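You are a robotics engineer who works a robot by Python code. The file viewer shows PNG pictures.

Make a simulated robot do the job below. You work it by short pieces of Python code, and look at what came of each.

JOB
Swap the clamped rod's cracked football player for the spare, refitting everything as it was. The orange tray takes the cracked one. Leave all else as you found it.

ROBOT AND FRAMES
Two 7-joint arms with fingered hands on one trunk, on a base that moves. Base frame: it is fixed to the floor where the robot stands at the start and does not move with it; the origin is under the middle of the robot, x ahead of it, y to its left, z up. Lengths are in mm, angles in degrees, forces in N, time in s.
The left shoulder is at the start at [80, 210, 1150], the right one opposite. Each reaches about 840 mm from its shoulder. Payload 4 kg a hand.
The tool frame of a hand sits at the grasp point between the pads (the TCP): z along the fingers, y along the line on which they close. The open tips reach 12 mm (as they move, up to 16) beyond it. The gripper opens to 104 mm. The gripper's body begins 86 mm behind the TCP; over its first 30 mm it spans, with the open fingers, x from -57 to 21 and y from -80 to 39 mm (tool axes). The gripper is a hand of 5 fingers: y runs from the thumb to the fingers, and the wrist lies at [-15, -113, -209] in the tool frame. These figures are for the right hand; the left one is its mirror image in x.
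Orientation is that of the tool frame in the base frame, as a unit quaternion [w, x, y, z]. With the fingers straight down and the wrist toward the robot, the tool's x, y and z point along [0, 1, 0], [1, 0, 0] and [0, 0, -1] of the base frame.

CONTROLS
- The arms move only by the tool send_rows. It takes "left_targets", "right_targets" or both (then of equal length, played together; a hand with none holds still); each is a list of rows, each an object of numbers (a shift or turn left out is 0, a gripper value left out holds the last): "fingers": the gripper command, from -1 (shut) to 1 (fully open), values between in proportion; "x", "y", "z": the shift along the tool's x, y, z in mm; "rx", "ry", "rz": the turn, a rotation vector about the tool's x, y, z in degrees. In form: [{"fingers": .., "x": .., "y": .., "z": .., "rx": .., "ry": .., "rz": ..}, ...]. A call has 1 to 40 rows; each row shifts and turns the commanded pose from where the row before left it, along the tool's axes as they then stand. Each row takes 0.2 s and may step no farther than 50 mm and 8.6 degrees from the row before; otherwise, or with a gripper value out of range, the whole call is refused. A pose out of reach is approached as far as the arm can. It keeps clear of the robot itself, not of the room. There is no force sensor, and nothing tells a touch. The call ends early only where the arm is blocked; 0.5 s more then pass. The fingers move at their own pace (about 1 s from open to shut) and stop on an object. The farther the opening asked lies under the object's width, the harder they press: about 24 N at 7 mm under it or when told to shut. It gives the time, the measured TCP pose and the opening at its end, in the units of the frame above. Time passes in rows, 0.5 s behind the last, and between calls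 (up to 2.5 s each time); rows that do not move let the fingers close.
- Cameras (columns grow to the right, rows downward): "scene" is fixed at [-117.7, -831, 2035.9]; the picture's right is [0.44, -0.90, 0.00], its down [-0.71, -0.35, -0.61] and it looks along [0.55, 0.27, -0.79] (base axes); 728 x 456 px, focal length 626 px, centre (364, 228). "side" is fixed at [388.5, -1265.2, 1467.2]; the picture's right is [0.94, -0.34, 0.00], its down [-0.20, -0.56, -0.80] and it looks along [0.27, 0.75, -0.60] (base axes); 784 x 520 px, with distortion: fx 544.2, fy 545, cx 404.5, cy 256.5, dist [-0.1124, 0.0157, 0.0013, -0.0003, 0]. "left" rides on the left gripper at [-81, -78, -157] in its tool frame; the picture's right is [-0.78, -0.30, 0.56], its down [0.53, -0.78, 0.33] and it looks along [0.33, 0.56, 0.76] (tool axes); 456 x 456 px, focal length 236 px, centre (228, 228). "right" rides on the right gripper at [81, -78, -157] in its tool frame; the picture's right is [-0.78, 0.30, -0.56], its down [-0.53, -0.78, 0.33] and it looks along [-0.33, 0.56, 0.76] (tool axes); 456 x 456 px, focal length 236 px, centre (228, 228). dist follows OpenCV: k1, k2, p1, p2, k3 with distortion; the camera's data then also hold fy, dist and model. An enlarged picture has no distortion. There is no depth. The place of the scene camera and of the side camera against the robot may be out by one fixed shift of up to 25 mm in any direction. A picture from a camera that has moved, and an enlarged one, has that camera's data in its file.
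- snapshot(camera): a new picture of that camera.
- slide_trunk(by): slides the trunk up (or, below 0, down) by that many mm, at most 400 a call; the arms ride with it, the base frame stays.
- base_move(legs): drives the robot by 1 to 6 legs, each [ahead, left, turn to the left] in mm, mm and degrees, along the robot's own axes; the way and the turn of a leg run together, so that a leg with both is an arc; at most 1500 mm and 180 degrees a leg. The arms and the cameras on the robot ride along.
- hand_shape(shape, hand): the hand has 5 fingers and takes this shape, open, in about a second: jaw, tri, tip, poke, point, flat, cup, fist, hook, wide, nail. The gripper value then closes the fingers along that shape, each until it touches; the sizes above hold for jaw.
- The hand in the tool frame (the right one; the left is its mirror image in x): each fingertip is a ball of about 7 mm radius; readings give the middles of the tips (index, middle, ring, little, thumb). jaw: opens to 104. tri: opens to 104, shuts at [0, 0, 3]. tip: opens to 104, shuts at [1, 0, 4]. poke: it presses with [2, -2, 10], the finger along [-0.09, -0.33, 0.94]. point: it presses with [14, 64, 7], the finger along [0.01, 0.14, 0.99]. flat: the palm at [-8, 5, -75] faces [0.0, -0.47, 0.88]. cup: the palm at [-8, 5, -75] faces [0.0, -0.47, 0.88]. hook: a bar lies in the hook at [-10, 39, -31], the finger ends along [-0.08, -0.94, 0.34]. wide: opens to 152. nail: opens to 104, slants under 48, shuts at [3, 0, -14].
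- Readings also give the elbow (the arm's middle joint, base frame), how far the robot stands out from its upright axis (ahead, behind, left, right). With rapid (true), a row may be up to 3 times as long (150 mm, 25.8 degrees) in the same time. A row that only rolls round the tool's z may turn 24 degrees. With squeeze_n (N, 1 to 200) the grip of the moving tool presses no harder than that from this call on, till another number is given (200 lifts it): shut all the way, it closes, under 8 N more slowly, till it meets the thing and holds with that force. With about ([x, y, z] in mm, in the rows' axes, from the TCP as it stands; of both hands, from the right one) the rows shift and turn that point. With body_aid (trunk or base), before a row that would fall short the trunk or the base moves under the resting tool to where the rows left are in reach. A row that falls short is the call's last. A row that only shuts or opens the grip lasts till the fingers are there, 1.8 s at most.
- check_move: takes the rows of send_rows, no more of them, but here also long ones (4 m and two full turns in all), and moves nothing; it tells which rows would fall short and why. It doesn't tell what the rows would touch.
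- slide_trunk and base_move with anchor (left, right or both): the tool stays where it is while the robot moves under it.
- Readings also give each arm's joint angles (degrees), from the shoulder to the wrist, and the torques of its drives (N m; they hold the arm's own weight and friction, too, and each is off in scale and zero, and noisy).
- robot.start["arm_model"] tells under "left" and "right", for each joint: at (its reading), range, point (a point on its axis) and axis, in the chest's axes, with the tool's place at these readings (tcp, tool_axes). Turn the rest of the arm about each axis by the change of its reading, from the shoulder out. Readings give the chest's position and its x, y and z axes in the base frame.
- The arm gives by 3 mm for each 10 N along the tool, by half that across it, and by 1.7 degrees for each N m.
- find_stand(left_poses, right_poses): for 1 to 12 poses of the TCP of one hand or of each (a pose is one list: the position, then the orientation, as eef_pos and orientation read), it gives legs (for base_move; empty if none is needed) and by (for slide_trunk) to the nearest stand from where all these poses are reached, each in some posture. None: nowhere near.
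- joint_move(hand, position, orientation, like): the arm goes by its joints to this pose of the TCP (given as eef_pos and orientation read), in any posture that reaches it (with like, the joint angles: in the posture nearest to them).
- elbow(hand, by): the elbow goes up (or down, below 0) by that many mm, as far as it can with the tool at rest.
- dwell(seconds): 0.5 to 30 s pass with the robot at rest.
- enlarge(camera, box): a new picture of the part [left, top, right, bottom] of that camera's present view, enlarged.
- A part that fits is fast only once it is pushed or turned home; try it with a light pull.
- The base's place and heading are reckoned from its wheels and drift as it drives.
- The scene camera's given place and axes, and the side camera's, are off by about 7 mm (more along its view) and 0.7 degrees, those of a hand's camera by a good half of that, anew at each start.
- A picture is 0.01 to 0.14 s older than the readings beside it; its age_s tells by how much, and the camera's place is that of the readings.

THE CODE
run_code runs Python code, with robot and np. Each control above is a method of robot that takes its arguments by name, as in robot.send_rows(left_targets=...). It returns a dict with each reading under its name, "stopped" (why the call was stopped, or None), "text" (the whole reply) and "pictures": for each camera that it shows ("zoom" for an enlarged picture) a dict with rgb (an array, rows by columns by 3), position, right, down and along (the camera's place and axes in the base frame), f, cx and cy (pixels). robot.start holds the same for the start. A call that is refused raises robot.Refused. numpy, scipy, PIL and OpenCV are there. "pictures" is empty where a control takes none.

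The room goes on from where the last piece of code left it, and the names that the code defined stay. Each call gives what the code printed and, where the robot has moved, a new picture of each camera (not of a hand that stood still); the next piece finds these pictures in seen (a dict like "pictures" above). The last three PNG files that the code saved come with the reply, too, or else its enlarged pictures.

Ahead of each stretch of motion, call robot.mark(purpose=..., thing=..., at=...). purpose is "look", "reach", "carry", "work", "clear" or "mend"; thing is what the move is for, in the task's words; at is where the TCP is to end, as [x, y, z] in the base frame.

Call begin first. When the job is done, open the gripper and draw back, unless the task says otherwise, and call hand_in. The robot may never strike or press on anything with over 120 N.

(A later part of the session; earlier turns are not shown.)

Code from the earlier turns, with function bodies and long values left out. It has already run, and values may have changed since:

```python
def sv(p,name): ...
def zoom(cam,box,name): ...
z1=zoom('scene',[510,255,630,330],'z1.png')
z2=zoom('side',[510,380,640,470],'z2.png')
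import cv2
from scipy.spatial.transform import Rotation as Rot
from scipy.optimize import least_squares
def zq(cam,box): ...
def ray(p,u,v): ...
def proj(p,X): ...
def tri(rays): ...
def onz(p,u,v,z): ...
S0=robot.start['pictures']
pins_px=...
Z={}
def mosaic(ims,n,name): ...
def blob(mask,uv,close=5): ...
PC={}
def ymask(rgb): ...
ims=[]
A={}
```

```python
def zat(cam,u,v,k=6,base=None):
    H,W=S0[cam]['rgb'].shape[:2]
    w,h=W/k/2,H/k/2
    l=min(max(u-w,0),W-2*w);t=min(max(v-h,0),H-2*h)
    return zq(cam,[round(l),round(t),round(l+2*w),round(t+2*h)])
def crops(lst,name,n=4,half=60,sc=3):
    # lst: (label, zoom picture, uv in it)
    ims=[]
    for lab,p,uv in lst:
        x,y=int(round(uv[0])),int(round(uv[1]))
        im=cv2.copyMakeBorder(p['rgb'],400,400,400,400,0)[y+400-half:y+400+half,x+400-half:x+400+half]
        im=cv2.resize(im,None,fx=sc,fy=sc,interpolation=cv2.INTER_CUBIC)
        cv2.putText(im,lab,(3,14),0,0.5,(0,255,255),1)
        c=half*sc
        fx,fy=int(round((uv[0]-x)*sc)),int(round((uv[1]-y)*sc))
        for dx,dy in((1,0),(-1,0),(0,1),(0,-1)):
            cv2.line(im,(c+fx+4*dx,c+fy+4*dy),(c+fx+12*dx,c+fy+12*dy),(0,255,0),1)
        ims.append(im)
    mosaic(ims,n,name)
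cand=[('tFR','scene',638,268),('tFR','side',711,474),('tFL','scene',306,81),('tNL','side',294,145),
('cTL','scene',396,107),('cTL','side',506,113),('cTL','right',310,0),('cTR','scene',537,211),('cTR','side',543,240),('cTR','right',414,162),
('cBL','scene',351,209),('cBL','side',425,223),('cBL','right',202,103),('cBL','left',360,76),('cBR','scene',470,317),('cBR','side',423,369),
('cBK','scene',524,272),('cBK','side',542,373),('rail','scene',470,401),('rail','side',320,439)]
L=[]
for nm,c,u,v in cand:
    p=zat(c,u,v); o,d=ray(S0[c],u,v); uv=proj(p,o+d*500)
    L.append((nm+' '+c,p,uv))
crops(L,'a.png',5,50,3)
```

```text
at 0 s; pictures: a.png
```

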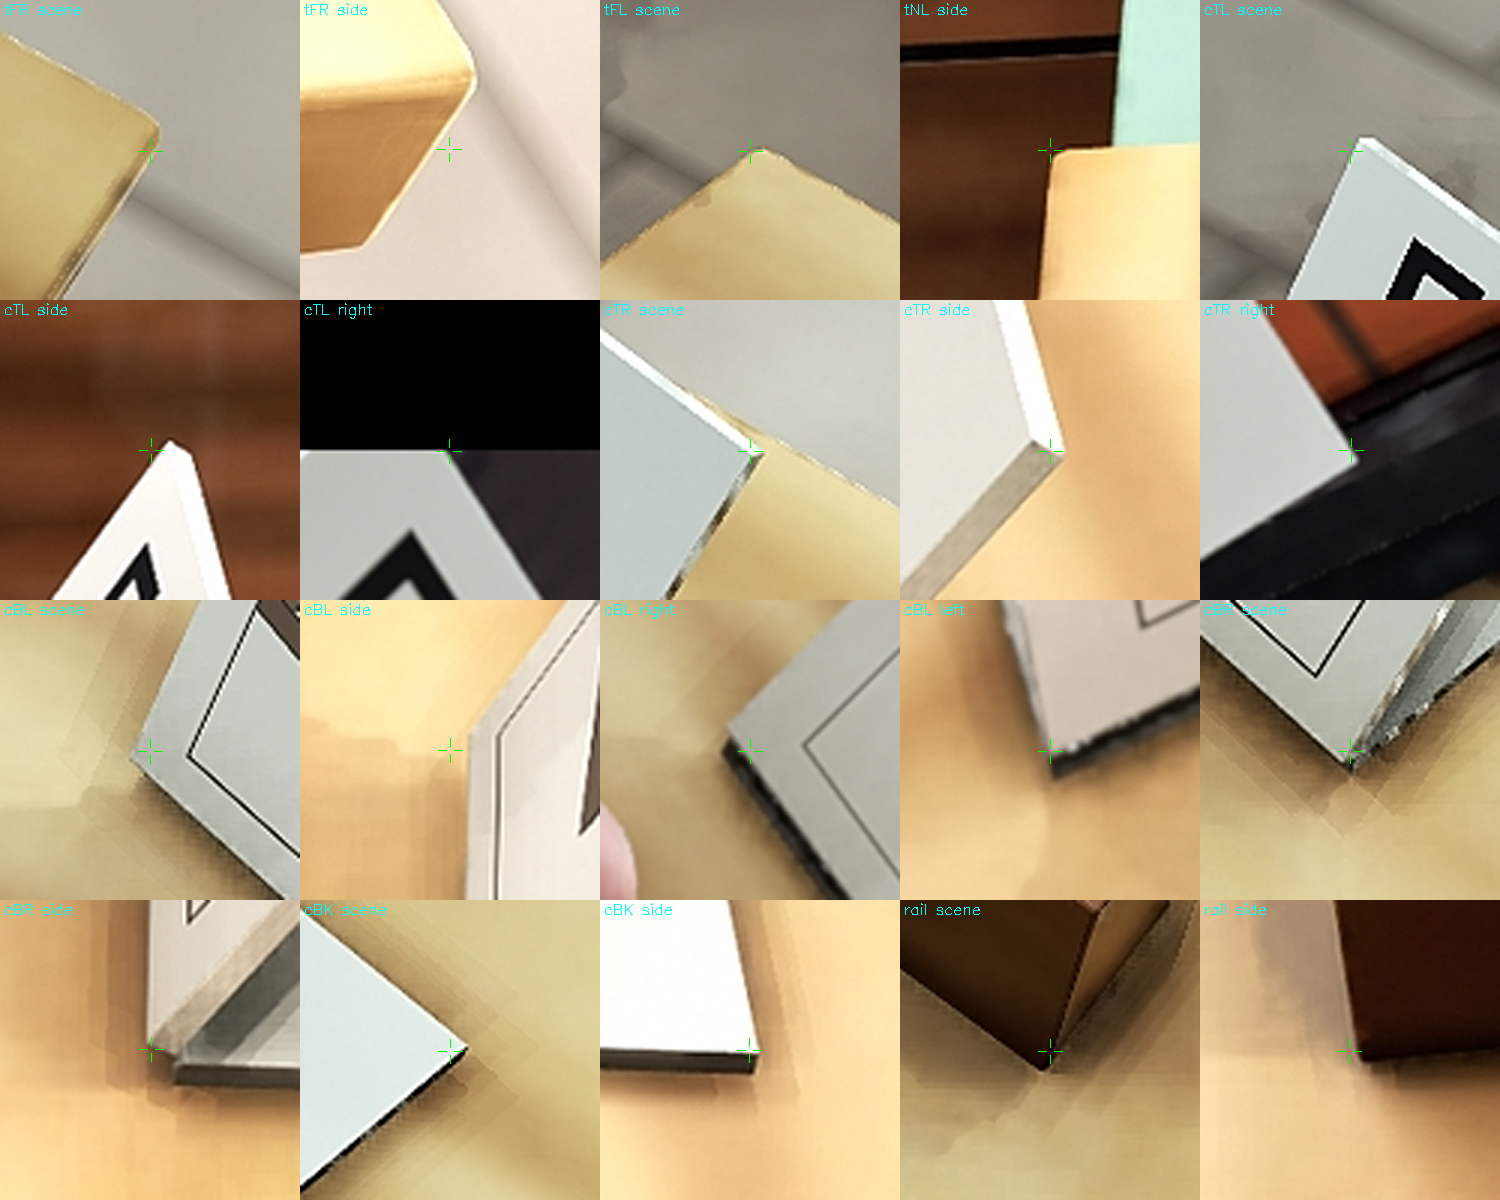

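```python
OBS=[]  # (point, cam, viewid, picture-meta, uv, sigma_mm)
def meta(p): return {k:v for k,v in p.items() if k!='rgb'}
def addobs(nm,cam,p,uv,sig=0.3,view=0): OBS.append((nm,cam,view,meta(p),np.array(uv,float),sig))
def darkc(p,uv,r=9):
    x,y=int(uv[0]),int(uv[1]); g=p['rgb'][y-r:y+r+1,x-r:x+r+1].astype(float).sum(2)
    w=np.clip(np.median(g)*0.7-g,0,None); yy,xx=np.mgrid[-r:r+1,-r:r+1]
    return np.array([x+0.5+(w*xx).sum()/w.sum(),y+0.5+(w*yy).sum()/w.sum()])
offs=[('tFR',157,128,1),('tFR',172,75,1),('tFL',162,148,1),('tNL',154,152,1),('F',215,238,.4),('F',148,243,.4),('F',111,228,.4),('cTR',150,152,.6),('cTR',131,140,.5),('cTR',158,161,.6),
('cBL',188,156,.3),('cBL',198,137,.5),('cBL',204,146,.3),('cBL',242,27,.3),('cBR',116,77,.3),('cBR',189,23,.4),('cBK',166,147,.4),('cBK',159,152,.4),('railE',145,172,.4),('railE',160,161,.4)]
for (lab,p,uv),(nm,x,y,s),cd in zip(L,offs,cand):
    addobs(nm,cd[1],p,np.round(uv)+(np.array([x,y])-150)/3,s)
for (c,i),p in Z.items(): addobs('pin%d'%(i+1),c,p,PC[c,i],0.3)
for k,c,pts in [('sc_rack','scene',[(178,305),(248,263),(318,221),(385,181),(452,140)]),('si_rack','side',[(172,222),(260,223),(349,224),(437,224),(526,225)]),('l_rack','left',[(216,343),(219,273),(222,207),(225,144),(227,85)])]:
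    for i,uv in enumerate(pts): addobs('hole%d'%(i+1),c,A[k],darkc(A[k],uv),0.25)
addobs('spare','scene',z1,(319,172));addobs('spare','side',z2,(359,159))
CAMS=['scene','side','left','right']
CAL={c:np.zeros(6) for c in CAMS}; SH=np.zeros(3)
def Rm(p): 
    M=np.array([p['right'],p['down'],p['along']],float).T
    U,_,Vt=np.linalg.svd(M); return U@Vt
def corr(p,cam,cal=None,sh=None):
    cal=CAL if cal is None else cal; sh=SH if sh is None else sh
    R=Rm(p); q=dict(p); c=cal[cam]
    q['position']=np.array(p['position'])+R@c[:3]+(sh if cam in('scene','side') else 0)
    R2=R@Rot.from_rotvec(np.radians(c[3:])).as_matrix()
    q['right'],q['down'],q['along']=R2.T
    return q
names=sorted({o[0] for o in OBS})
P0={}
for n in names:
    rs=[ray(o[3],*o[4]) for o in OBS if o[0]==n]
    P0[n]=tri(rs)[0] if len(rs)>1 else rs[0][0]+rs[0][1]*(800-rs[0][0][2])/rs[0][1][2]
def unpack(x):
    cal={c:x[6*i:6*i+6] for i,c in enumerate(CAMS)}; sh=x[24:27]
    return cal,sh,{n:x[27+3*i:30+3*i] for i,n in enumerate(names)}
def res(x):
    cal,sh,P=unpack(x); r=[]
    for nm,c,vw,p,uv,s in OBS:
        q=corr(p,c,cal,sh); d=(P[nm]-q['position'])@q['along']
        r+=list((proj(q,P[nm])-uv)*d/q['f']/s)
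    for c in CAMS:
        k=1 if c in('scene','side') else 0.55
        r+=list(cal[c][:3]/(np.array([4,4,7])*k))+list(cal[c][3:]/(0.4*k))
    r+=list(sh/12)
    for i in range(2,6): r+=[(P['pin%d'%i][2]-P['pin1'][2])/0.2,(P['hole%d'%i][2]-P['hole1'][2])/0.2]
    for n in('tFR','tFL','tNL'): r.append((P[n][2]-P['railE'][2])/1.0)
    r.append((P['cBL'][2]-P['cBR'][2])/0.2)
    return np.array(r)
x0=np.concatenate([np.zeros(27)]+[P0[n] for n in names])
sol=least_squares(res,x0)
CAL,SH,P=unpack(sol.x)
np.set_printoptions(precision=2)
print(sol.cost,len(sol.fun)-len(x0),np.abs(sol.fun).max());print(CAL,SH)
cov=np.linalg.inv(sol.jac.T@sol.jac); sd=np.sqrt(np.diag(cov))
for i,n in enumerate(names): print(n,P[n],sd[27+3*i:30+3*i])
U=P['pin5']-P['pin1'];U[2]=0;U/=np.linalg.norm(U);V=np.array([-U[1],U[0],0])
print(U,V,np.degrees(np.arctan2(V[1],V[0])))
for n in names: d=P[n]-P['pin1'];print(n,np.array([d@U,d@V,P[n][2]]))
```

```text
7.195000692927376 58 1.584702798169685
{'scene': array([ 1.74,  0.79, -5.65, -0.03, -0.34, -0.22]), 'side': array([ 1.05, -1.31,  4.62, -0.63,  0.23, -0.09]), 'left': array([ 0.63,  0.34, -3.78,  0.27,  0.04,  0.06]), 'right': array([-0.94, -0.93,  2.41, -0.13, -0.06, -0.07])} [ 7.76 -7.31 10.05]
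F [ 914.5  -413.43 1059.28] [4.38 2.29 2.72]
cBK [ 803.16 -806.43  802.25] [4.08 3.75 3.91]
cBL [ 784.05 -354.32  810.85] [3.78 2.06 3.63]
cBR [ 631.42 -726.57  810.85] [3.15 3.26 3.63]
cTR [ 763.5  -789.94 1064.6 ] [3.73 3.71 2.78]
hole1 [826.94   3.27 821.44] [4.19 3.   3.61]
hole2 [864.49 -10.61 821.43] [4.41 2.97 3.61]
hole3 [902.08 -24.53 821.41] [4.62 2.94 3.61]
hole4 [939.54 -38.46 821.45] [4.83 2.91 3.62]
hole5 [977.09 -52.39 821.46] [5.05 2.9  3.62]
pin1 [ 687.09 -101.46  879.21] [3.33 2.33 3.26]
pin2 [ 660.28 -218.66  879.24] [3.14 1.96 3.26]
pin3 [ 633.58 -335.87  879.19] [2.99 1.87 3.25]
pin4 [ 607.09 -452.95  879.24] [2.87 2.07 3.26]
pin5 [ 580.44 -570.12  879.17] [2.81 2.52 3.26]
railE [ 440.41 -804.88  799.8 ] [2.61 3.66 3.76]
spare [ 794.71 -894.75  825.09] [4.09 4.2  3.81]
tFL [1183.47   14.45  799.8 ] [6.82 3.88 3.89]
tFR [  941.96 -1046.08   799.54] [5.16 5.15 3.91]
tNL [580.85 148.63 799.8 ] [3.31 5.37 3.89]
[-0.22 -0.98  0.  ] [ 0.98 -0.22  0.  ] -12.81987330746344
F [ 253.73  290.96 1059.28]
cBK [661.64 269.6  802.25]
cBL [225.04 150.65 810.85]
cBR [621.88  84.42 810.85]
cTR [ 654.36  227.27 1064.6 ]
hole1 [-133.15  113.12  821.44]
hole2 [-127.95  152.82  821.43]
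hole3 [-122.71  192.56  821.41]
hole4 [-117.44  232.18  821.45]
hole5 [-112.2   271.88  821.46]
pin1 [  0.     0.   879.21]
pin2 [120.23  -0.14 879.24]
pin3 [240.44  -0.16 879.19]
pin4 [360.48  -0.02 879.24]
pin5 [480.64  -0.   879.17]
railE [740.62 -84.45 799.8 ]
spare [749.63 280.96 825.09]
tFL [-223.16  458.28  799.8 ]
tFR [864.52 458.12 799.54]
tNL [-220.29 -159.08  799.8 ]
at 0 s; pictures: none, as the robot has not moved
```

```python
O=P['pin1'].copy();O[2]=0
Zh=np.array([0,0,1.])
def B(u,v=None,z=None):
    t=np.array([u,v,z],float) if v is not None else np.array(u,float)
    return O+t[...,0:1]*U+t[...,1:2]*V+t[...,2:3]*Zh
def T(X):
    d=np.array(X,float)-O; return np.stack([d@U,d@V,d@Zh],-1)
def zT(cam,pt,k=6):
    # enlarged, corrected picture round a table-frame point
    base=S0[cam] if cam in('scene','side') else robot.snapshot(camera=cam)['pictures'][cam]
    u,v=proj(corr(base,cam),B(pt))
    p=zat(cam,u,v,k); q=corr(p,cam); q['raw']=meta(p); return q
def rect(q,org,e1,e2,r1,r2,s=6,grid=10):
    # image of the plane org+a*e1+b*e2 (table frame); a to the right, b up
    a=np.arange(r1[0],r1[1],1/s)+0.5/s; b=np.arange(r2[1],r2[0],-1/s)-0.5/s
    aa,bb=np.meshgrid(a,b)
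    pts=np.array(org,float)+aa.reshape(-1,1)*np.array(e1,float)+bb.reshape(-1,1)*np.array(e2,float)
    uv=proj(q,B(pts))-0.5
    im=cv2.remap(q['rgb'],uv[:,0].reshape(aa.shape).astype(np.float32),uv[:,1].reshape(aa.shape).astype(np.float32),cv2.INTER_CUBIC)
    if grid:
        ov=im.copy()
        for g in range(int(np.ceil(r1[0]/grid))*grid,int(r1[1])+1,grid):
            x=int(round((g-r1[0])*s)); cv2.line(ov,(x,0),(x,im.shape[0]),(0,255,255),1)
        for g in range(int(np.ceil(r2[0]/grid))*grid,int(r2[1])+1,grid):
            y=int(round((r2[1]-g)*s)); cv2.line(ov,(0,y),(im.shape[1],y),(0,255,255),1)
        im=cv2.addWeighted(ov,0.35,im,0.65,0)
        st=grid*(2 if grid*s<45 else 1)
        for g in range(int(np.ceil(r1[0]/st))*st,int(r1[1])+1,st): cv2.putText(im,str(g),(int(round((g-r1[0])*s))+2,12),0,0.4,(0,0,255),1)
        for g in range(int(np.ceil(r2[0]/st))*st,int(r2[1])+1,st): cv2.putText(im,str(g),(2,int(round((r2[1]-g)*s))-2),0,0.4,(0,0,255),1)
    return im
REF={}
for nm,pt in [('p3',(240,-20,860)),('p4',(360,-20,860)),('p5',(500,-20,860)),('h',(700,0,858))]:
    for c in('scene','side'): REF[nm,c]=zT(c,pt)
ims=[rect(REF['p5',c],(0,0,872),(1,0,0),(0,1,0),(450,580),(-100,60),5) for c in('scene','side')]
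mosaic(ims,2,'a.png')
ims=[rect(REF['h',c],(0,0,857),(1,0,0),(0,1,0),(590,790),(-40,40),6) for c in('scene','side')]
mosaic(ims,1,'b.png')
```

```text
at 0 s; pictures: a.png, b.png
```

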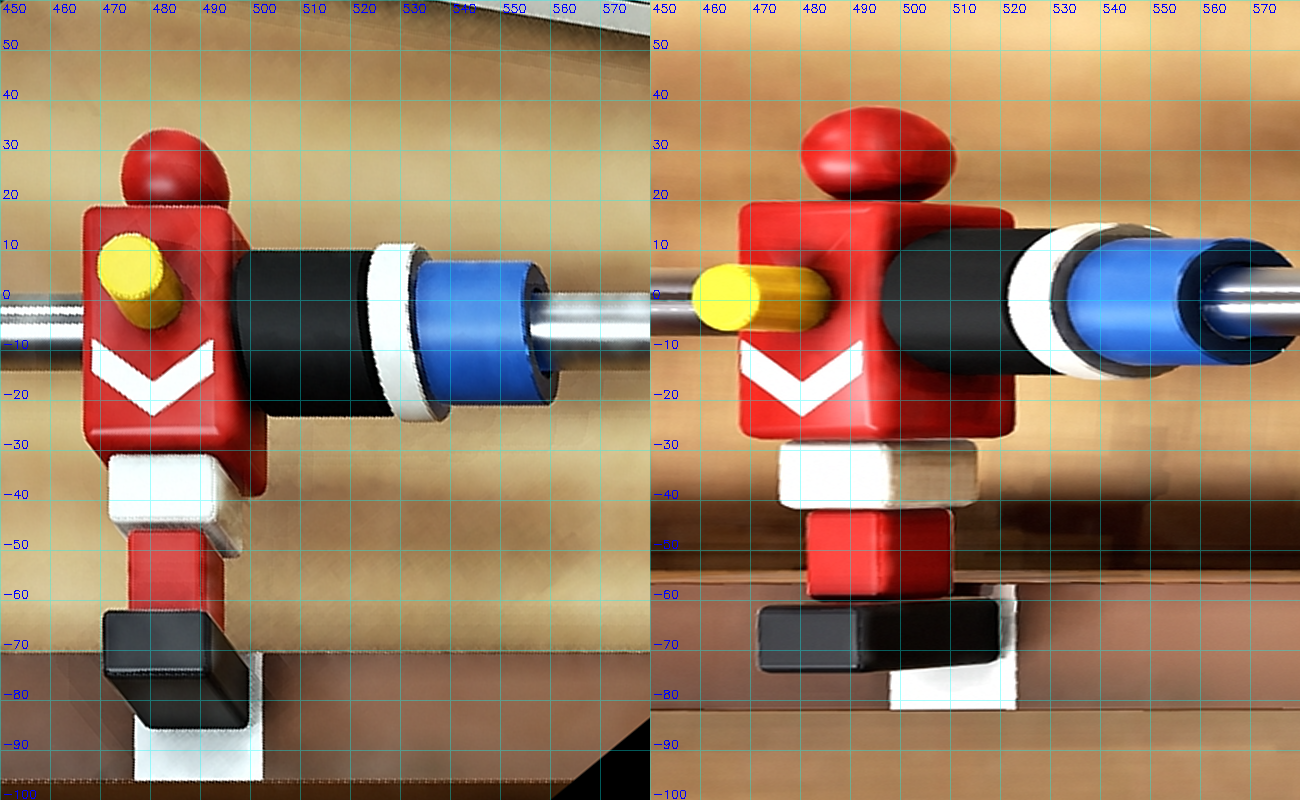

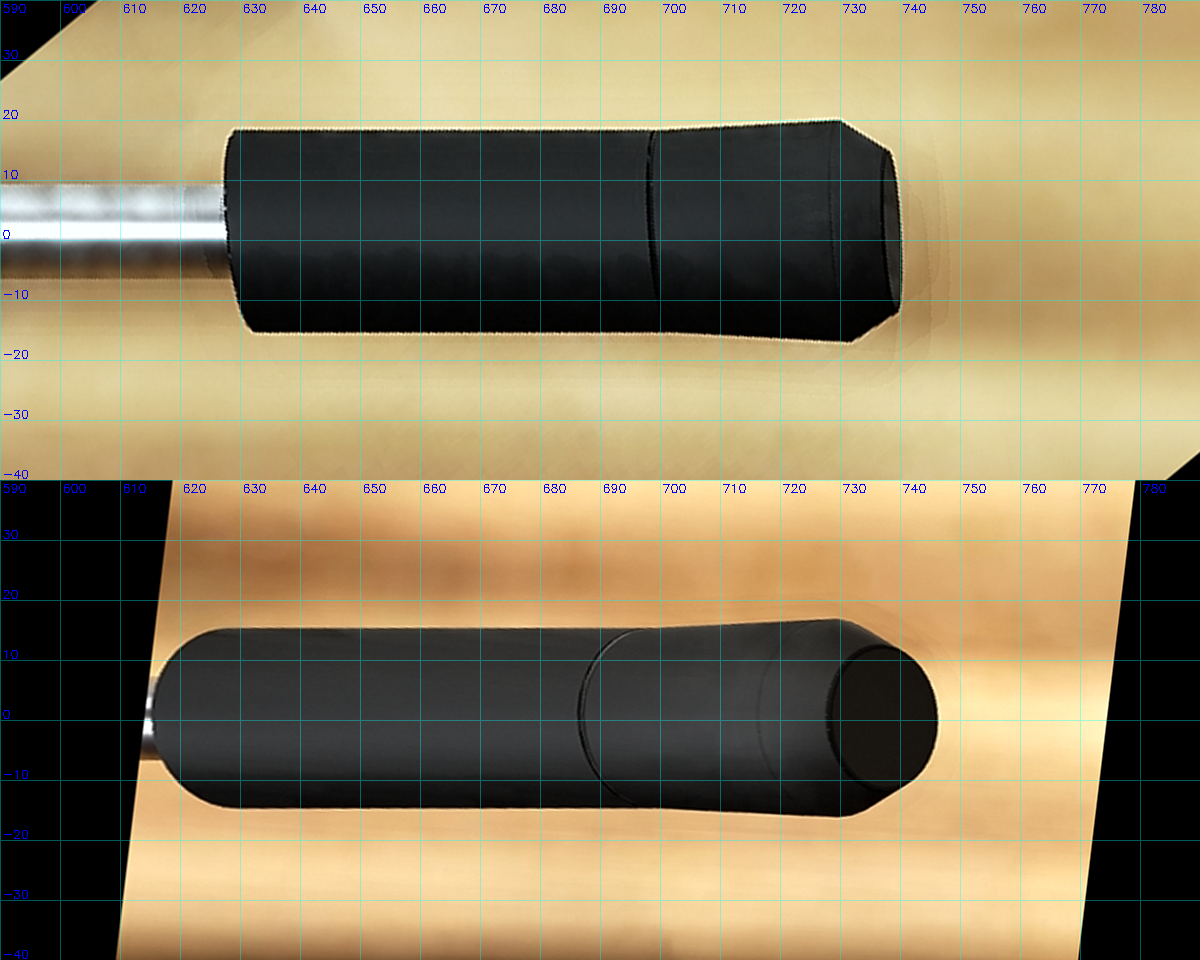

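```python
AM=robot.start['arm_model']
def fk(h,q):
    m=AM[h]; R=np.eye(3); t=np.zeros(3); pts=[]
    for i in range(7):
        ax=np.array(m['axis'][i]);ax=ax/np.linalg.norm(ax); p=np.array(m['point'][i])
        pts.append(R@p+t)
        Ri=Rot.from_rotvec(ax*np.radians(q[i]-m['at'][i])).as_matrix()
        t=t+R@(p-Ri@p); R=R@Ri
    return R@np.array(m['tcp'])+t, R@np.array(m['tool_axes']).T, np.array(pts)
def ik(h,pos,R,q0,w=0.02,qref=None):
    rg=np.array(AM[h]['range']); mid=rg.mean(1); hw=(rg[:,1]-rg[:,0])/2
    def f(q):
        p,Rq,_=fk(h,q)
        return np.concatenate([p-pos,Rot.from_matrix(Rq@R.T).as_rotvec()*300,w*20*((q-mid)/hw)**3])
    s=least_squares(f,np.clip(q0,rg[:,0]+.01,rg[:,1]-.01),bounds=(rg[:,0],rg[:,1]),max_nfev=60)
    return s.x,np.linalg.norm(s.fun[:6])
# tool orientation in the table frame (u,v,z): yaw 0 = tool y along +v, +90 = tool y along -u ; lean about tool y ; pitch about tool x
def RT(yaw=0,lean=0,pitch=0):
    R0=np.array([[-1,0,0],[0,1,0],[0,0,-1.]]).T
    return Rot.from_euler('z',yaw,degrees=True).as_matrix()@R0@Rot.from_euler('y',lean,degrees=True).as_matrix()@Rot.from_euler('x',pitch,degrees=True).as_matrix()
def test(h,stand,poses,q0=None,pr=True):
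    uc,vc,zc,hd=stand
    C=Rot.from_euler('z',hd,degrees=True).as_matrix()@np.array([[0,1,0],[-1,0,0],[0,0,1.]]).T
    q=np.array(AM[h]['at']) if q0 is None else q0; out=[]
    for nm,p,R in poses:
        q,e=ik(h,C.T@(np.array(p)-[uc,vc,zc]),C.T@R,q)
        el=C@fk(h,q)[2][3]+[uc,vc,zc]
        if pr: print(h,nm,'err %.1f'%e,np.round(q),'elbow',np.round(el))
        out.append(e)
    return out
for stand in [(400,-420,1150,0),(400,-420,1300,0)]:
    print(stand)
    test('right',stand,[('handle',(690,0,860),RT()),('off',(780,0,860),RT()),('ring',(510,0,860),RT()),('spare',(765,281,815),RT()),('R2 end',(730,-20,860),RT(-90)),('R2 5',(480,-20,860),RT(-90)),('R2 3',(240,-20,860),RT(-90))])
    test('right',stand,[('R1 park',(780,120,815),RT(90)),('R1 end',(730,-20,860),RT(90)),('R1 5',(480,-20,860),RT(90)),('R1 3',(240,-20,860),RT(90))])
    test('left',stand,[('pin5',(480,0,880),RT()),('pin3',(240,0,880),RT()),('h1',(-133,113,830),RT()),('h3',(-123,193,830),RT()),('L3',(240,-20,860),RT(-90)),('Lend',(730,-20,860),RT(-90)),('tray',(50,310,820),RT(0))])
```

```text
(400, -420, 1150, 0)
right handle err 0.0 [ 72.  18. -56. 121.  23. -93.  -4.] elbow [ 693. -331.  862.]
right off err 0.0 [ 64.  21. -29. 111.  30. -95. -22.] elbow [ 695. -310.  865.]
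right ring err 0.0 [ 22.  15. -47. 122.  -5. -98.  25.] elbow [ 646. -289.  857.]
right spare err 0.0 [ 29.  60. -31.  39.  34. -58. -12.] elbow [ 738. -128.  985.]
right R2 end err 0.0 [ -28.   25.   36.  109.  -56. -111.   54.] elbow [ 546. -250.  871.]
right R2 5 err 0.0 [ -81.   56.   71.   89.  -93. -104.   82.] elbow [ 362. -322.  979.]
right R2 3 err 0.0 [ -70.   80.   83.   25. -106. -110.  132.] elbow [ 324. -260. 1096.]
right R1 park err 0.0 [  45.   72.  -72.   29.  101.  -94. -108.] elbow [ 823. -156. 1053.]
right R1 end err 0.0 [ 78.  72. -87.  84. 109. -87. -85.] elbow [ 891. -302. 1059.]
right R1 5 err 0.0 [ 50.  64. -87. 102.  90. -70. -44.] elbow [ 828. -186. 1019.]
right R1 3 err 0.0 [  3.  64. -75.  81.  73. -64. -19.] elbow [ 640.  -77. 1014.]
left pin5 err 0.0 [ -41.   32.  -12.   98.  -23. -104.   42.] elbow [ 279. -232.  885.]
left pin3 err 0.0 [ -38.   14.   31.  125.  -11. -100.   -1.] elbow [ 232. -302.  855.]
left h1 err 0.0 [ 18.  57.  56.  63. -11. -84. -66.] elbow [ 128. -104.  977.]
left h3 err 0.0 [ 21.  64.  50.  43. -13. -72. -56.] elbow [ 107.  -91. 1005.]
left L3 err 0.0 [  47.   35.  -48.  101.   68. -108.  -60.] elbow [  62. -242.  896.]
left Lend err 0.0 [-33.  74. -69.  39.  78. -56. -25.] elbow [ 329.  -93. 1059.]
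left tray err 0.0 [ 25.  67. -42.  28.  44. -52.  -9.] elbow [  60. -103. 1020.]
(400, -420, 1300, 0)
right handle err 0.0 [ 65.  -6. -38. 104.  14. -66. -30.] elbow [ 569. -374. 1004.]
right off err 0.0 [ 39.   4.   0.  95.  24. -71. -41.] elbow [ 610. -340. 1000.]
right ring err 0.0 [ 18.  -7. -35. 104. -14. -63.  17.] elbow [ 602. -397. 1005.]
right spare err 5.1 [ 18.  62.  33.   2.  -9. -30. -36.] elbow [ 677.  -95. 1144.]
right R2 end err 0.0 [-43.  10.  51.  93. -44. -92.  78.] elbow [ 571. -325. 1003.]
right R2 5 err 0.0 [ -65.   26.   41.   74.  -52. -110.  109.] elbow [ 494. -304. 1025.]
right R2 3 err 13.3 [-58.  68.  67.   2. -86. -98. 149.] elbow [ 365. -214. 1179.]
right R1 park err 17.1 [  32.   63.  -61.    2.   92.  -83. -129.] elbow [ 761. -128. 1156.]
right R1 end err 0.0 [  75.   48.  -81.   69.   84.  -87. -100.] elbow [ 826. -304. 1097.]
right R1 5 err 0.0 [ 54.  37. -88.  87.  70. -70. -64.] elbow [ 766. -251. 1062.]
right R1 3 err 0.0 [ -2.  43. -68.  66.  61. -55. -37.] elbow [ 620. -144. 1075.]
left pin5 err 0.0 [-24.  20. -35.  85. -20. -82.  59.] elbow [ 213. -258. 1012.]
left pin3 err 0.0 [  5.  -7. -13. 110.  -7. -66.   8.] elbow [ 189. -400. 1005.]
left h1 err 0.0 [ 44.  40.   3.  42.  28. -58. -56.] elbow [  66. -211. 1058.]
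left h3 err 0.0 [ 37.  58.   4.  11.  29. -44. -57.] elbow [  41. -146. 1126.]
left L3 err 0.0 [ 55.  21. -58.  86.  54. -93. -83.] elbow [ 101. -300. 1015.]
left Lend err 0.0 [-47.  62. -40.  12.  66. -44. -50.] elbow [ 370. -158. 1147.]
left tray err 20.5 [ 15.  63.  69.   2. -48. -28. -32.] elbow [ 139.  -81. 1159.]
at 0 s; pictures: none, as the robot has not moved
```

```python
import time
for c in('scene','side'): REF['spare',c]=zT(c,(765,281,815))
ims=[rect(REF['spare',c],(0,0,825.3),(1,0,0),(0,1,0),(700,840),(240,320),5) for c in('scene','side')]
mosaic(ims,2,'a.png')
q=corr(A['sc_tray'],'scene')
for uv in [(160,228),(330,97),(576,235),(402,385)]: print(T(onz(q,*uv,826)))
print(T(onz(q,402,421,800)),T(onz(q,160,272,800)))
ims=[rect(REF['p4','scene'],(0,-73,0),(1,0,0),(0,0,1),(330,390),(830,890),8),rect(REF['p4','side'],(374.5,0,0),(0,1,0),(0,0,1),(-90,50),(830,890),8)]
mosaic(ims,1,'b.png')
```

```text
[-57.12 260.72 826.  ]
[-55.83 378.93 826.  ]
[ 95.75 380.58 826.  ]
[ 96.4  255.91 826.  ]
[ 94.2  257.25 800.  ] [-57.06 257.57 800.  ]
at 0 s; pictures: a.png, b.png
```

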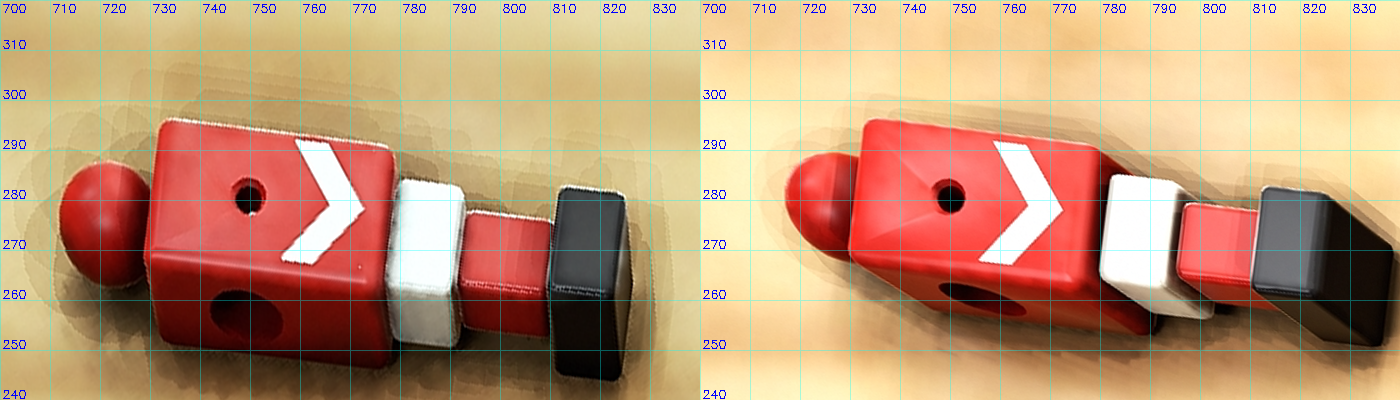

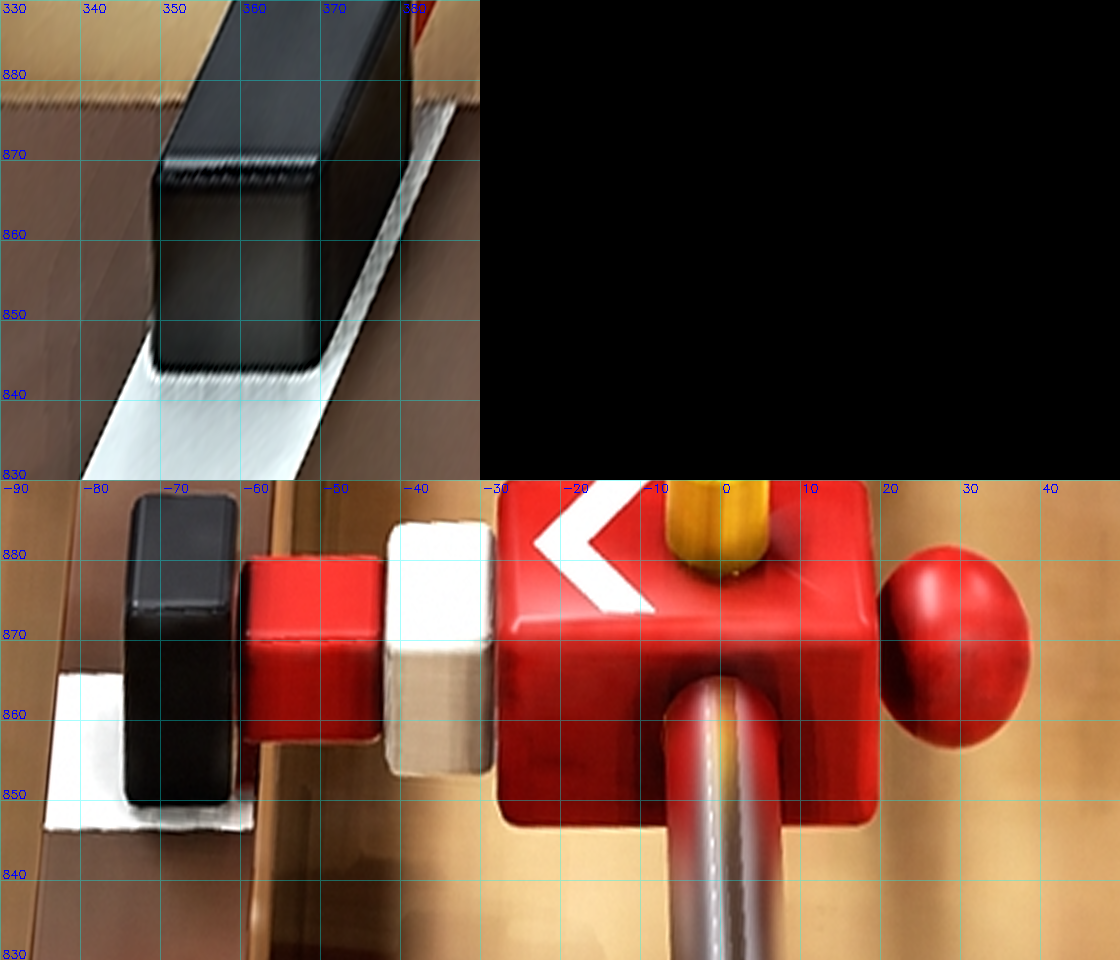

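```python
for stand in [(420,-400,1200,0)]:
    print(stand)
    test('right',stand,[('handle',(690,0,860),RT()),('off',(780,0,860),RT()),('ring',(510,0,860),RT()),('park',(775,190,817),RT()),('spare',(767,279,817),RT(-7)),('R2 end',(730,-18,863),RT(-90)),('R2 5',(660,-18,863),RT(-90))])
    test('left',stand,[('pin5',(480,0,884),RT()),('pin3',(240,0,884),RT()),('h1',(-133,113,833),RT(20)),('h3',(-123,193,833),RT(20)),('L3',(240,-18,863),RT(-90)),('L5',(480,-18,863),RT(-90)),('Lend',(735,-18,863),RT(-90)),('park',(120,120,817),RT(-90)),('park',(40,120,817),RT(-90)),('tray',(20,315,820),RT(0))])
tgt=B(420,-400,0); print(tgt)
```

```text
(420, -400, 1200, 0)
right handle err 0.0 [ 46.  -2. -25. 121.  12. -85. -18.] elbow [ 615. -346.  901.]
right off err 0.0 [ 45.   7.  -7. 113.  23. -90. -32.] elbow [ 643. -310.  901.]
right ring err 0.0 [-17.   1.  -9. 120. -15. -87.  23.] elbow [ 636. -336.  900.]
right park err 0.0 [ 12.  33.  17.  71.   8. -70. -29.] elbow [ 652. -176.  939.]
right spare err 0.0 [ 15.  48.   3.  46.   5. -58. -12.] elbow [ 680. -120.  984.]
right R2 end err 0.0 [-61.  28.  74. 109. -63. -96.  57.] elbow [ 501. -273.  933.]
right R2 5 err 0.0 [-76.  52.  92. 107. -85. -81.  62.] elbow [ 395. -286. 1014.]
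left pin5 err 0.0 [-47.  21.  -5. 102. -27. -97.  42.] elbow [ 273. -259.  913.]
left pin3 err 0.0 [  8.  -0. -13. 126.  -3. -89.   4.] elbow [ 207. -343.  900.]
left h1 err 0.0 [ 38.  38.  11.  67.  10. -71. -29.] elbow [ 108. -186.  951.]
left h3 err 0.0 [ 38.  48.  -2.  49.  12. -62. -19.] elbow [  78. -156.  986.]
left L3 err 0.0 [ 64.  35. -68. 100.  71. -99. -67.] elbow [  52. -267.  949.]
left L5 err 0.0 [ 24.  50. -80.  94.  67. -68. -29.] elbow [  99. -122. 1004.]
left Lend err 0.0 [-33.  63. -58.  46.  64. -57. -24.] elbow [ 335.  -92. 1054.]
left park err 0.0 [ 40.  50. -38.  49.  65. -99. -98.] elbow [  59. -160.  996.]
left park err 0.0 [  43.   60.  -43.   33.   71.  -99. -110.] elbow [  26. -149. 1035.]
left tray err 0.0 [ 26.  66. -33.  17.  44. -46. -23.] elbow [  81.  -88. 1061.]
[ 203.87 -422.24    0.  ]
at 0 s; pictures: none, as the robot has not moved
```

```python
ST=dict(robot.start)
def upd(r):
    for k,v in r.items():
        if k not in('pictures','text'): ST[k]=v
    if r.get('stopped'): print('STOPPED:',r['stopped'])
    return r
tgt=B(390,-400,0)[:2]; th=np.degrees(np.arctan2(V[1],V[0]))
cur=np.array(ST['robot x, y, heading']); d=tgt-cur[:2]; dth=th-cur[2]
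a=np.radians(cur[2]+dth/2); leg=np.array([[np.cos(a),np.sin(a)],[-np.sin(a),np.cos(a)]])@d/np.sinc(np.radians(dth/2)/np.pi)
print(leg,dth)
robot.mark(purpose='reach',thing='rod handle',at=[float(x) for x in B(680,0,863)])
r=upd(robot.slide_trunk(by=50))
r=upd(robot.base_move(legs=[[float(leg[0]),float(leg[1]),float(dth)]]))
print(r['text']); print(T([*ST['robot x, y, heading'][:2],0]),T(ST['left_eef_pos']),T(ST['right_eef_pos']))
```

```text
[ 252.95 -366.05] -12.719873307463441
t: 4.5
left_eef_pos: [672.0, -577.7, 1052.6]
left_orientation: [-0.001, 0.783, 0.622, 0.0]
left_gripper_width: 103.5
left_shape: jaw
left_fingertips: [[-5.7, 57.9, 2.9], [10.1, 59.3, 4.1], [27.7, 60.1, 0.1], [42.9, 57.3, -19.1], [-0.5, -59.1, 2.2]]
left_joint angles: [-36.8, 55.2, -7.4, 88.1, -19.6, -113.3, 29.9]
left_joint torques: [0.62, 12.8, 0.15, 3.96, -0.47, 0.63, -0.02]
left_elbow: [488.8, -383.5, 1013.8]
right_eef_pos: [408.0, -902.5, 1084.0]
right_orientation: [-0.001, 0.784, 0.621, 0.0]
right_gripper_width: 103.7
right_shape: jaw
right_fingertips: [[5.8, 57.8, 3.3], [-11.0, 58.4, 4.4], [-27.6, 59.1, 0.0], [-42.9, 57.5, -18.9], [0.5, -59.4, 2.5]]
right_joint angles: [92.2, 57.8, -30.3, 113.8, 73.7, -115.5, -6.1]
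right_joint torques: [0.75, 9.51, 2.44, 2.9, 0.14, 0.63, -0.26]
right_elbow: [160.7, -850.1, 1028.6]
trunk travel left (down, up): [-575.0, 265.0]
robot x, y, heading: [209.4, -397.5, -13.3]
stands out: [568.0, 270.0, 298.0, 524.0]
chest position: [210.5, -398.0, 1199.6]
chest axes: [[0.9737, -0.228, -0.0019], [0.228, 0.9737, 0.0017], [0.0015, -0.0021, 1.0]]
[ 394.65 -400.09    0.  ] [ 467.72   90.96 1052.6 ] [ 843.    -94.39 1084.  ]
at 5 s; pictures: scene, right, left, side
```

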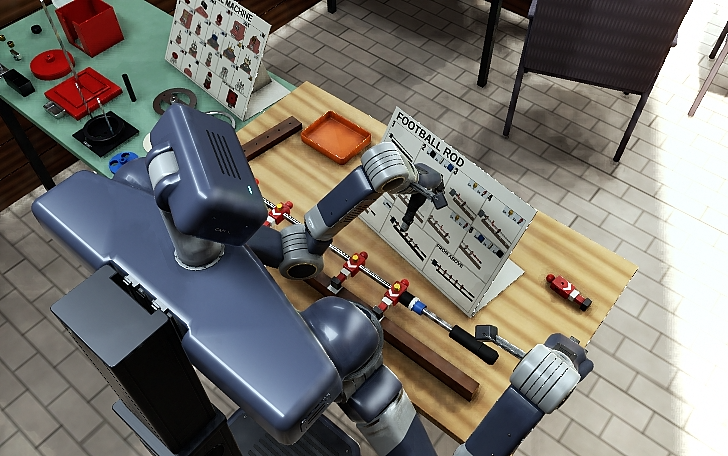

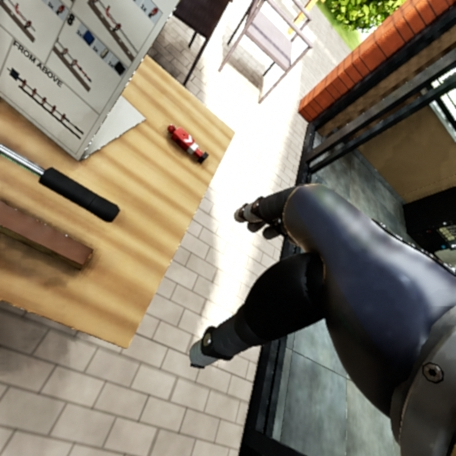

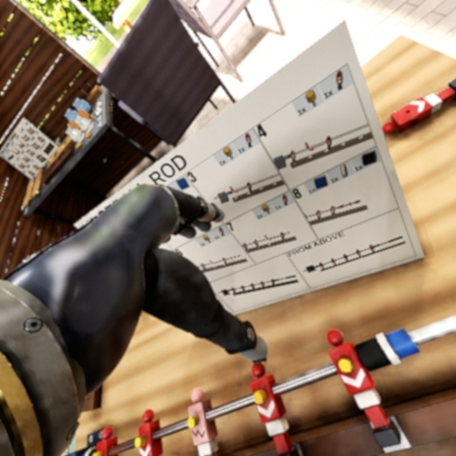

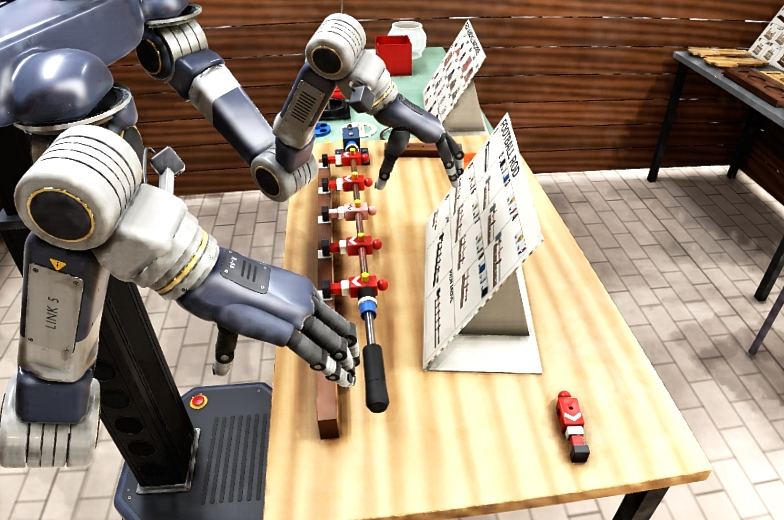

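```python
ce1=T(P['cBR'])-T(P['cBL']); CW=np.linalg.norm(ce1); ce1/=CW
w=(T(P['F'])+T(P['cTR']))/2-T(P['cBL']); ce2=w-ce1*(w@ce1); ce2/=np.linalg.norm(ce2); corg=T(P['cBL'])
print(CW,ce1,ce2,(T(P['F'])-corg)@np.cross(ce1,ce2))
q=corr(zq('scene',[345,95,545,325]),'scene')
im=rect(q,corg,ce1,ce2,(-15,420),(-15,300),2,grid=50)
q2=corr(robot.snapshot(camera='left')['pictures']['left'],'left')
im2=rect(q2,corg,ce1,ce2,(-15,420),(-15,300),2,grid=50)
mosaic([im,im2],1,'a.png')
```

```text
402.32956915326764 [ 0.99 -0.16 -0.  ] [0.08 0.49 0.87] 0.025103387200427683
at 5 s; pictures: a.png
```

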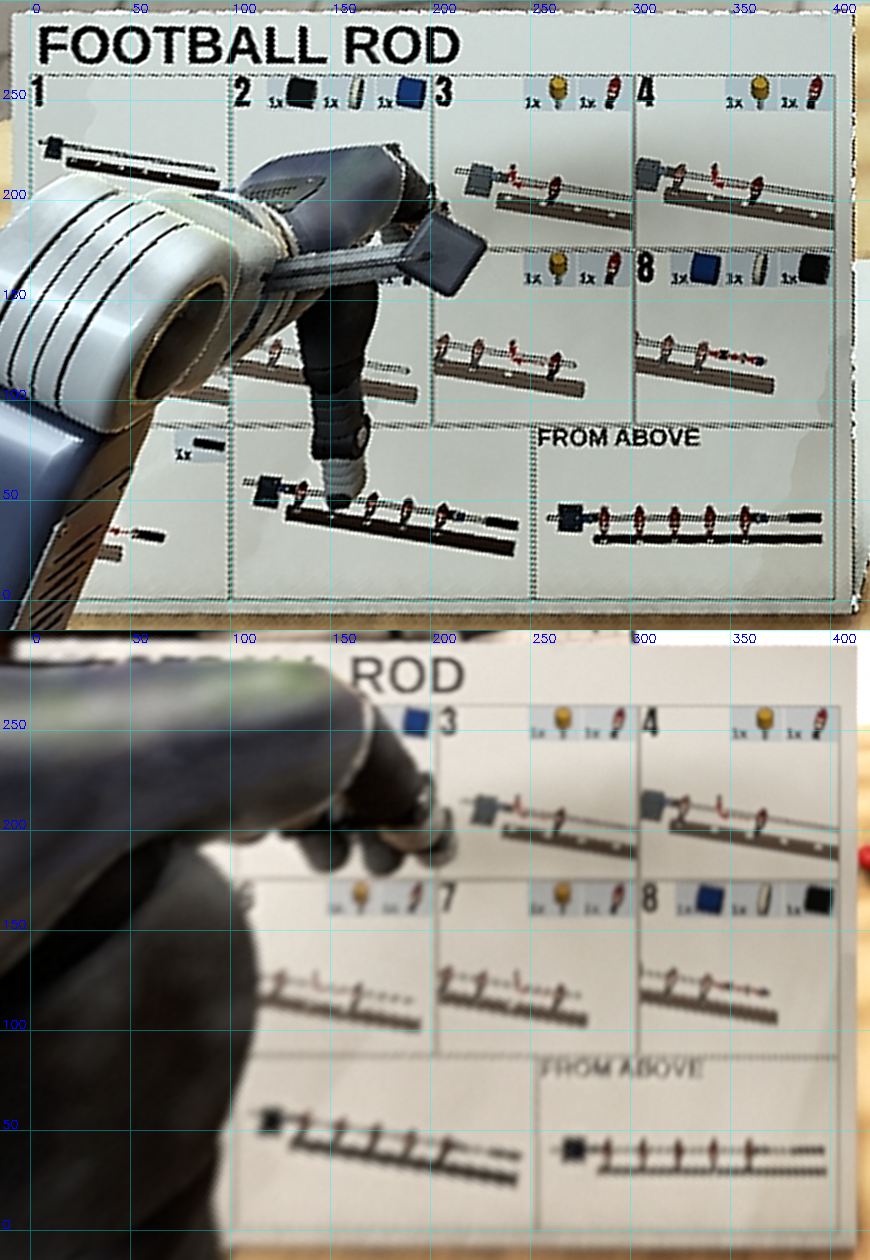

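```python
import pickle
DR=np.zeros(3)  # drift: stand-0 frame -> present odometry frame (dx,dy,deg) about PIV
PIV=np.array([600.,-500,0])
def corr(p,cam,cal=None,sh=None,dr=None,old=False,dv=None):
    cal=CAL if cal is None else cal; sh=SH if sh is None else sh; dr=DR if dr is None else dr
    R=Rm(p); q=dict(p); c=cal[cam]
    pos=np.array(p['position'])+R@c[:3]+(sh if cam in('scene','side') else 0)
    R2=R@Rot.from_rotvec(np.radians(c[3:])).as_matrix()
    if dv is not None:
        Rv=Rot.from_rotvec(np.radians(dv[3:])).as_matrix(); t=pos+R2[:,2]*180
        pos=t+Rv@(pos-t)+dv[:3]; R2=Rv@R2
    if old or cam in('scene','side'):
        Rd=Rot.from_euler('z',dr[2],degrees=True).as_matrix()
        pos=Rd@(pos-PIV)+PIV+[dr[0],dr[1],0]; R2=Rd@R2
    q['position']=pos; q['right'],q['down'],q['along']=R2.T
    return q
def gray(im):
    im=im.astype(np.float32); return im[...,1]*0.6+im[...,2]*0.4
PAT={}
PS=4
def mkpatch(nm,q,raw,cam,c,e1,e2,h1,h2,sig=0.25):
    t=rect(q,c,e1,e2,(-h1,h1),(-h2,h2),PS,0)
    PAT[nm]=dict(e1=np.array(e1,float),e2=np.array(e2,float),h1=h1,h2=h2,t=t)
    P[nm]=B(c); addobs(nm,cam,raw,proj(q,B(c)),sig,0)
def match(nm,q,m=7,c=None):
    a=PAT[nm]; c=T(P[nm]) if c is None else np.array(c,float)
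    im=rect(q,c,a['e1'],a['e2'],(-a['h1']-m,a['h1']+m),(-a['h2']-m,a['h2']+m),PS,0)
    g=lambda x:cv2.GaussianBlur(gray(x),(0,0),1.5)
    s=cv2.matchTemplate(g(im),g(a['t']),cv2.TM_CCOEFF_NORMED)
    y,x=np.unravel_index(s.argmax(),s.shape)
    if x in(0,s.shape[1]-1) or y in(0,s.shape[0]-1): return 0,None,None
    w=s[y-1:y+2,x-1:x+2]; gx=(w[1,2]-w[1,0])/2; gy=(w[2,1]-w[0,1])/2
    H=np.array([[w[1,2]+w[1,0]-2*w[1,1],(w[2,2]+w[0,0]-w[0,2]-w[2,0])/4],[0,w[2,1]+w[0,1]-2*w[1,1]]]);H[1,0]=H[0,1]
    dd=np.clip(-np.linalg.solve(H,[gx,gy]),-1,1)
    d=np.array([(x+dd[0])/PS-m,m-(y+dd[1])/PS])
    return float(s.max()),proj(q,B(c+d[0]*a['e1']+d[1]*a['e2'])),d
for nm,(a,b) in dict(c3=(207,252),c4=(307,252),c8=(307,167),cF=(262,81),cV=(322,81),cA=(272,40),cB=(390,36),cC=(232,33),cD=(268,114),cE=(362,114),cG=(390,165),cH=(387,252),cI=(198,275),c9=(88,75),cO=(18,270),c2=(120,255),cJ=(272,167)).items():
    c=corg+a*ce1+b*ce2; q=zT('scene',c); mkpatch(nm,q,q['raw'],'scene',c,ce1,ce2,14,14)
EU,EV=np.array([1.,0,0]),np.array([0,1.,0])
for i in range(5):
    raw=Z['scene',i]; q=corr(raw,'scene'); u=T(P['pin%d'%(i+1)])[0]
    mkpatch('chev%d'%(i+1),q,raw,'scene',np.array([u,-16.5,872.2]),EU,EV,12.5,8.5)
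a=np.radians(-6.7); SU=np.array([np.cos(a),np.sin(a),0]); SV=np.array([-np.sin(a),np.cos(a),0])
q=REF['spare','scene']; mkpatch('chevS',q,q['raw'],'scene',T(P['spare'])+SU*16.5,SV,-SU,12.5,8.5)
mosaic([PAT[k]['t'] for k in PAT],8,'a.png')
VIEWN=[0]; VST={}
def look(cam,names=None,thr=0.85,m=7,pr=True):
    base=robot.snapshot(camera=cam)['pictures'][cam]; qb=corr(base,cam); H,W=base['rgb'].shape[:2]
    hand=cam in('left','right')
    if hand: VIEWN[0]+=1
    vw=VIEWN[0] if hand else 0; out={}
    for nm in (names or list(PAT)):
        X=P[nm]; d=X-qb['position']
        if d@qb['along']<50: continue
        u,v=proj(qb,X)
        if not(8<u<W-8 and 8<v<H-8): continue
        if nm in PAT:
            n=np.cross(PAT[nm]['e1'],PAT[nm]['e2']); dT=T(X)-T(qb['position'])
            if abs(n@dT)/np.linalg.norm(dT)<0.3: continue
            k=min(6,max(2,(d@qb['along'])/qb['f']*H/(2.9*(max(PAT[nm]['h1'],PAT[nm]['h2'])+m))))
            raw=zat(cam,u,v,k); sc,uv,dd=match(nm,corr(raw,cam),m)
            if sc>thr: addobs(nm,cam,raw,uv,0.25,vw); out[nm]=(round(sc,2),np.round(dd,1).tolist())
        elif nm.startswith('hole'):
            raw=zat(cam,u,v,6); q=corr(raw,cam); X_=T(X)
            im=cv2.GaussianBlur(rect(q,X_,EU,EV,(-m,m),(-m,m),6,0).astype(np.float32).sum(2),(0,0),3)
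            w=np.clip((np.median(im)+im.min())/2-im,0,None)
            if im.min()<0.5*np.median(im) and 8<(w>0).sum()/36<32:
                yy,xx=np.mgrid[:im.shape[0],:im.shape[1]]
                dd=np.array([((w*xx).sum()/w.sum()+.5)/6-m,m-((w*yy).sum()/w.sum()+.5)/6])
                addobs(nm,cam,raw,proj(q,B(X_+[dd[0],dd[1],0])),0.25,vw); out[nm]=np.round(dd,1).tolist()
    if pr: print(cam,vw,out)
    return vw
look('left');look('right');look('side')
```

```text
left 1 {'c3': (0.99, [2.5, -0.0]), 'c4': (0.99, [2.4, -0.3]), 'c8': (0.99, [2.2, -0.5]), 'cF': (0.97, [1.9, -0.6]), 'cV': (0.98, [2.0, -0.8]), 'cA': (0.99, [1.8, -0.8]), 'cB': (0.99, [2.1, -1.3]), 'cC': (0.99, [1.7, -0.6]), 'cD': (0.99, [2.0, -0.5]), 'cE': (0.99, [2.1, -0.8]), 'cG': (1.0, [2.3, -0.8]), 'cH': (1.0, [2.5, -0.5]), 'cI': (0.99, [2.6, 0.0]), 'cJ': (0.98, [2.2, -0.3]), 'chev3': (0.98, [0.8, 0.1]), 'chev4': (0.97, [1.1, -0.4]), 'chev5': (0.98, [1.3, -0.8]), 'chevS': (0.98, [-2.0, -2.8])}
right 2 {'c8': (0.99, [1.4, 0.8]), 'cF': (0.98, [1.2, 0.7]), 'cV': (0.99, [1.3, 0.5]), 'cA': (1.0, [1.2, 0.5]), 'cB': (0.99, [1.4, 0.1]), 'cD': (0.99, [1.2, 0.8]), 'cE': (0.99, [1.4, 0.5]), 'cG': (0.99, [1.6, 0.6]), 'chevS': (0.98, [0.7, -2.7])}
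side 0 {'c3': (0.99, [-0.2, 0.1]), 'c4': (1.0, [-0.3, -0.0]), 'c8': (0.99, [-0.0, 0.0]), 'cF': (0.98, [-0.2, -0.1]), 'cV': (0.99, [-0.1, 0.0]), 'cA': (0.99, [0.1, 0.1]), 'cB': (1.0, [0.0, 0.2]), 'cC': (1.0, [0.1, 0.1]), 'cD': (0.99, [-0.2, 0.0]), 'cE': (1.0, [-0.1, 0.0]), 'cG': (1.0, [-0.2, -0.0]), 'cH': (1.0, [-0.1, 0.0]), 'cI': (0.99, [-0.1, -0.0]), 'c9': (0.98, [-0.3, -0.0]), 'cO': (0.99, [-0.7, -0.2]), 'c2': (0.99, [-0.4, -0.1]), 'cJ': (0.99, [-0.2, -0.0]), 'chev1': (0.99, [0.2, 0.2]), 'chev2': (0.97, [0.1, 0.1]), 'chev3': (0.99, [0.3, 0.2]), 'chev4': (0.98, [0.0, 0.1]), 'chev5': (0.99, [0.2, 0.1]), 'chevS': (0.99, [-0.3, 0.4])}
at 5 s; pictures: a.png
```

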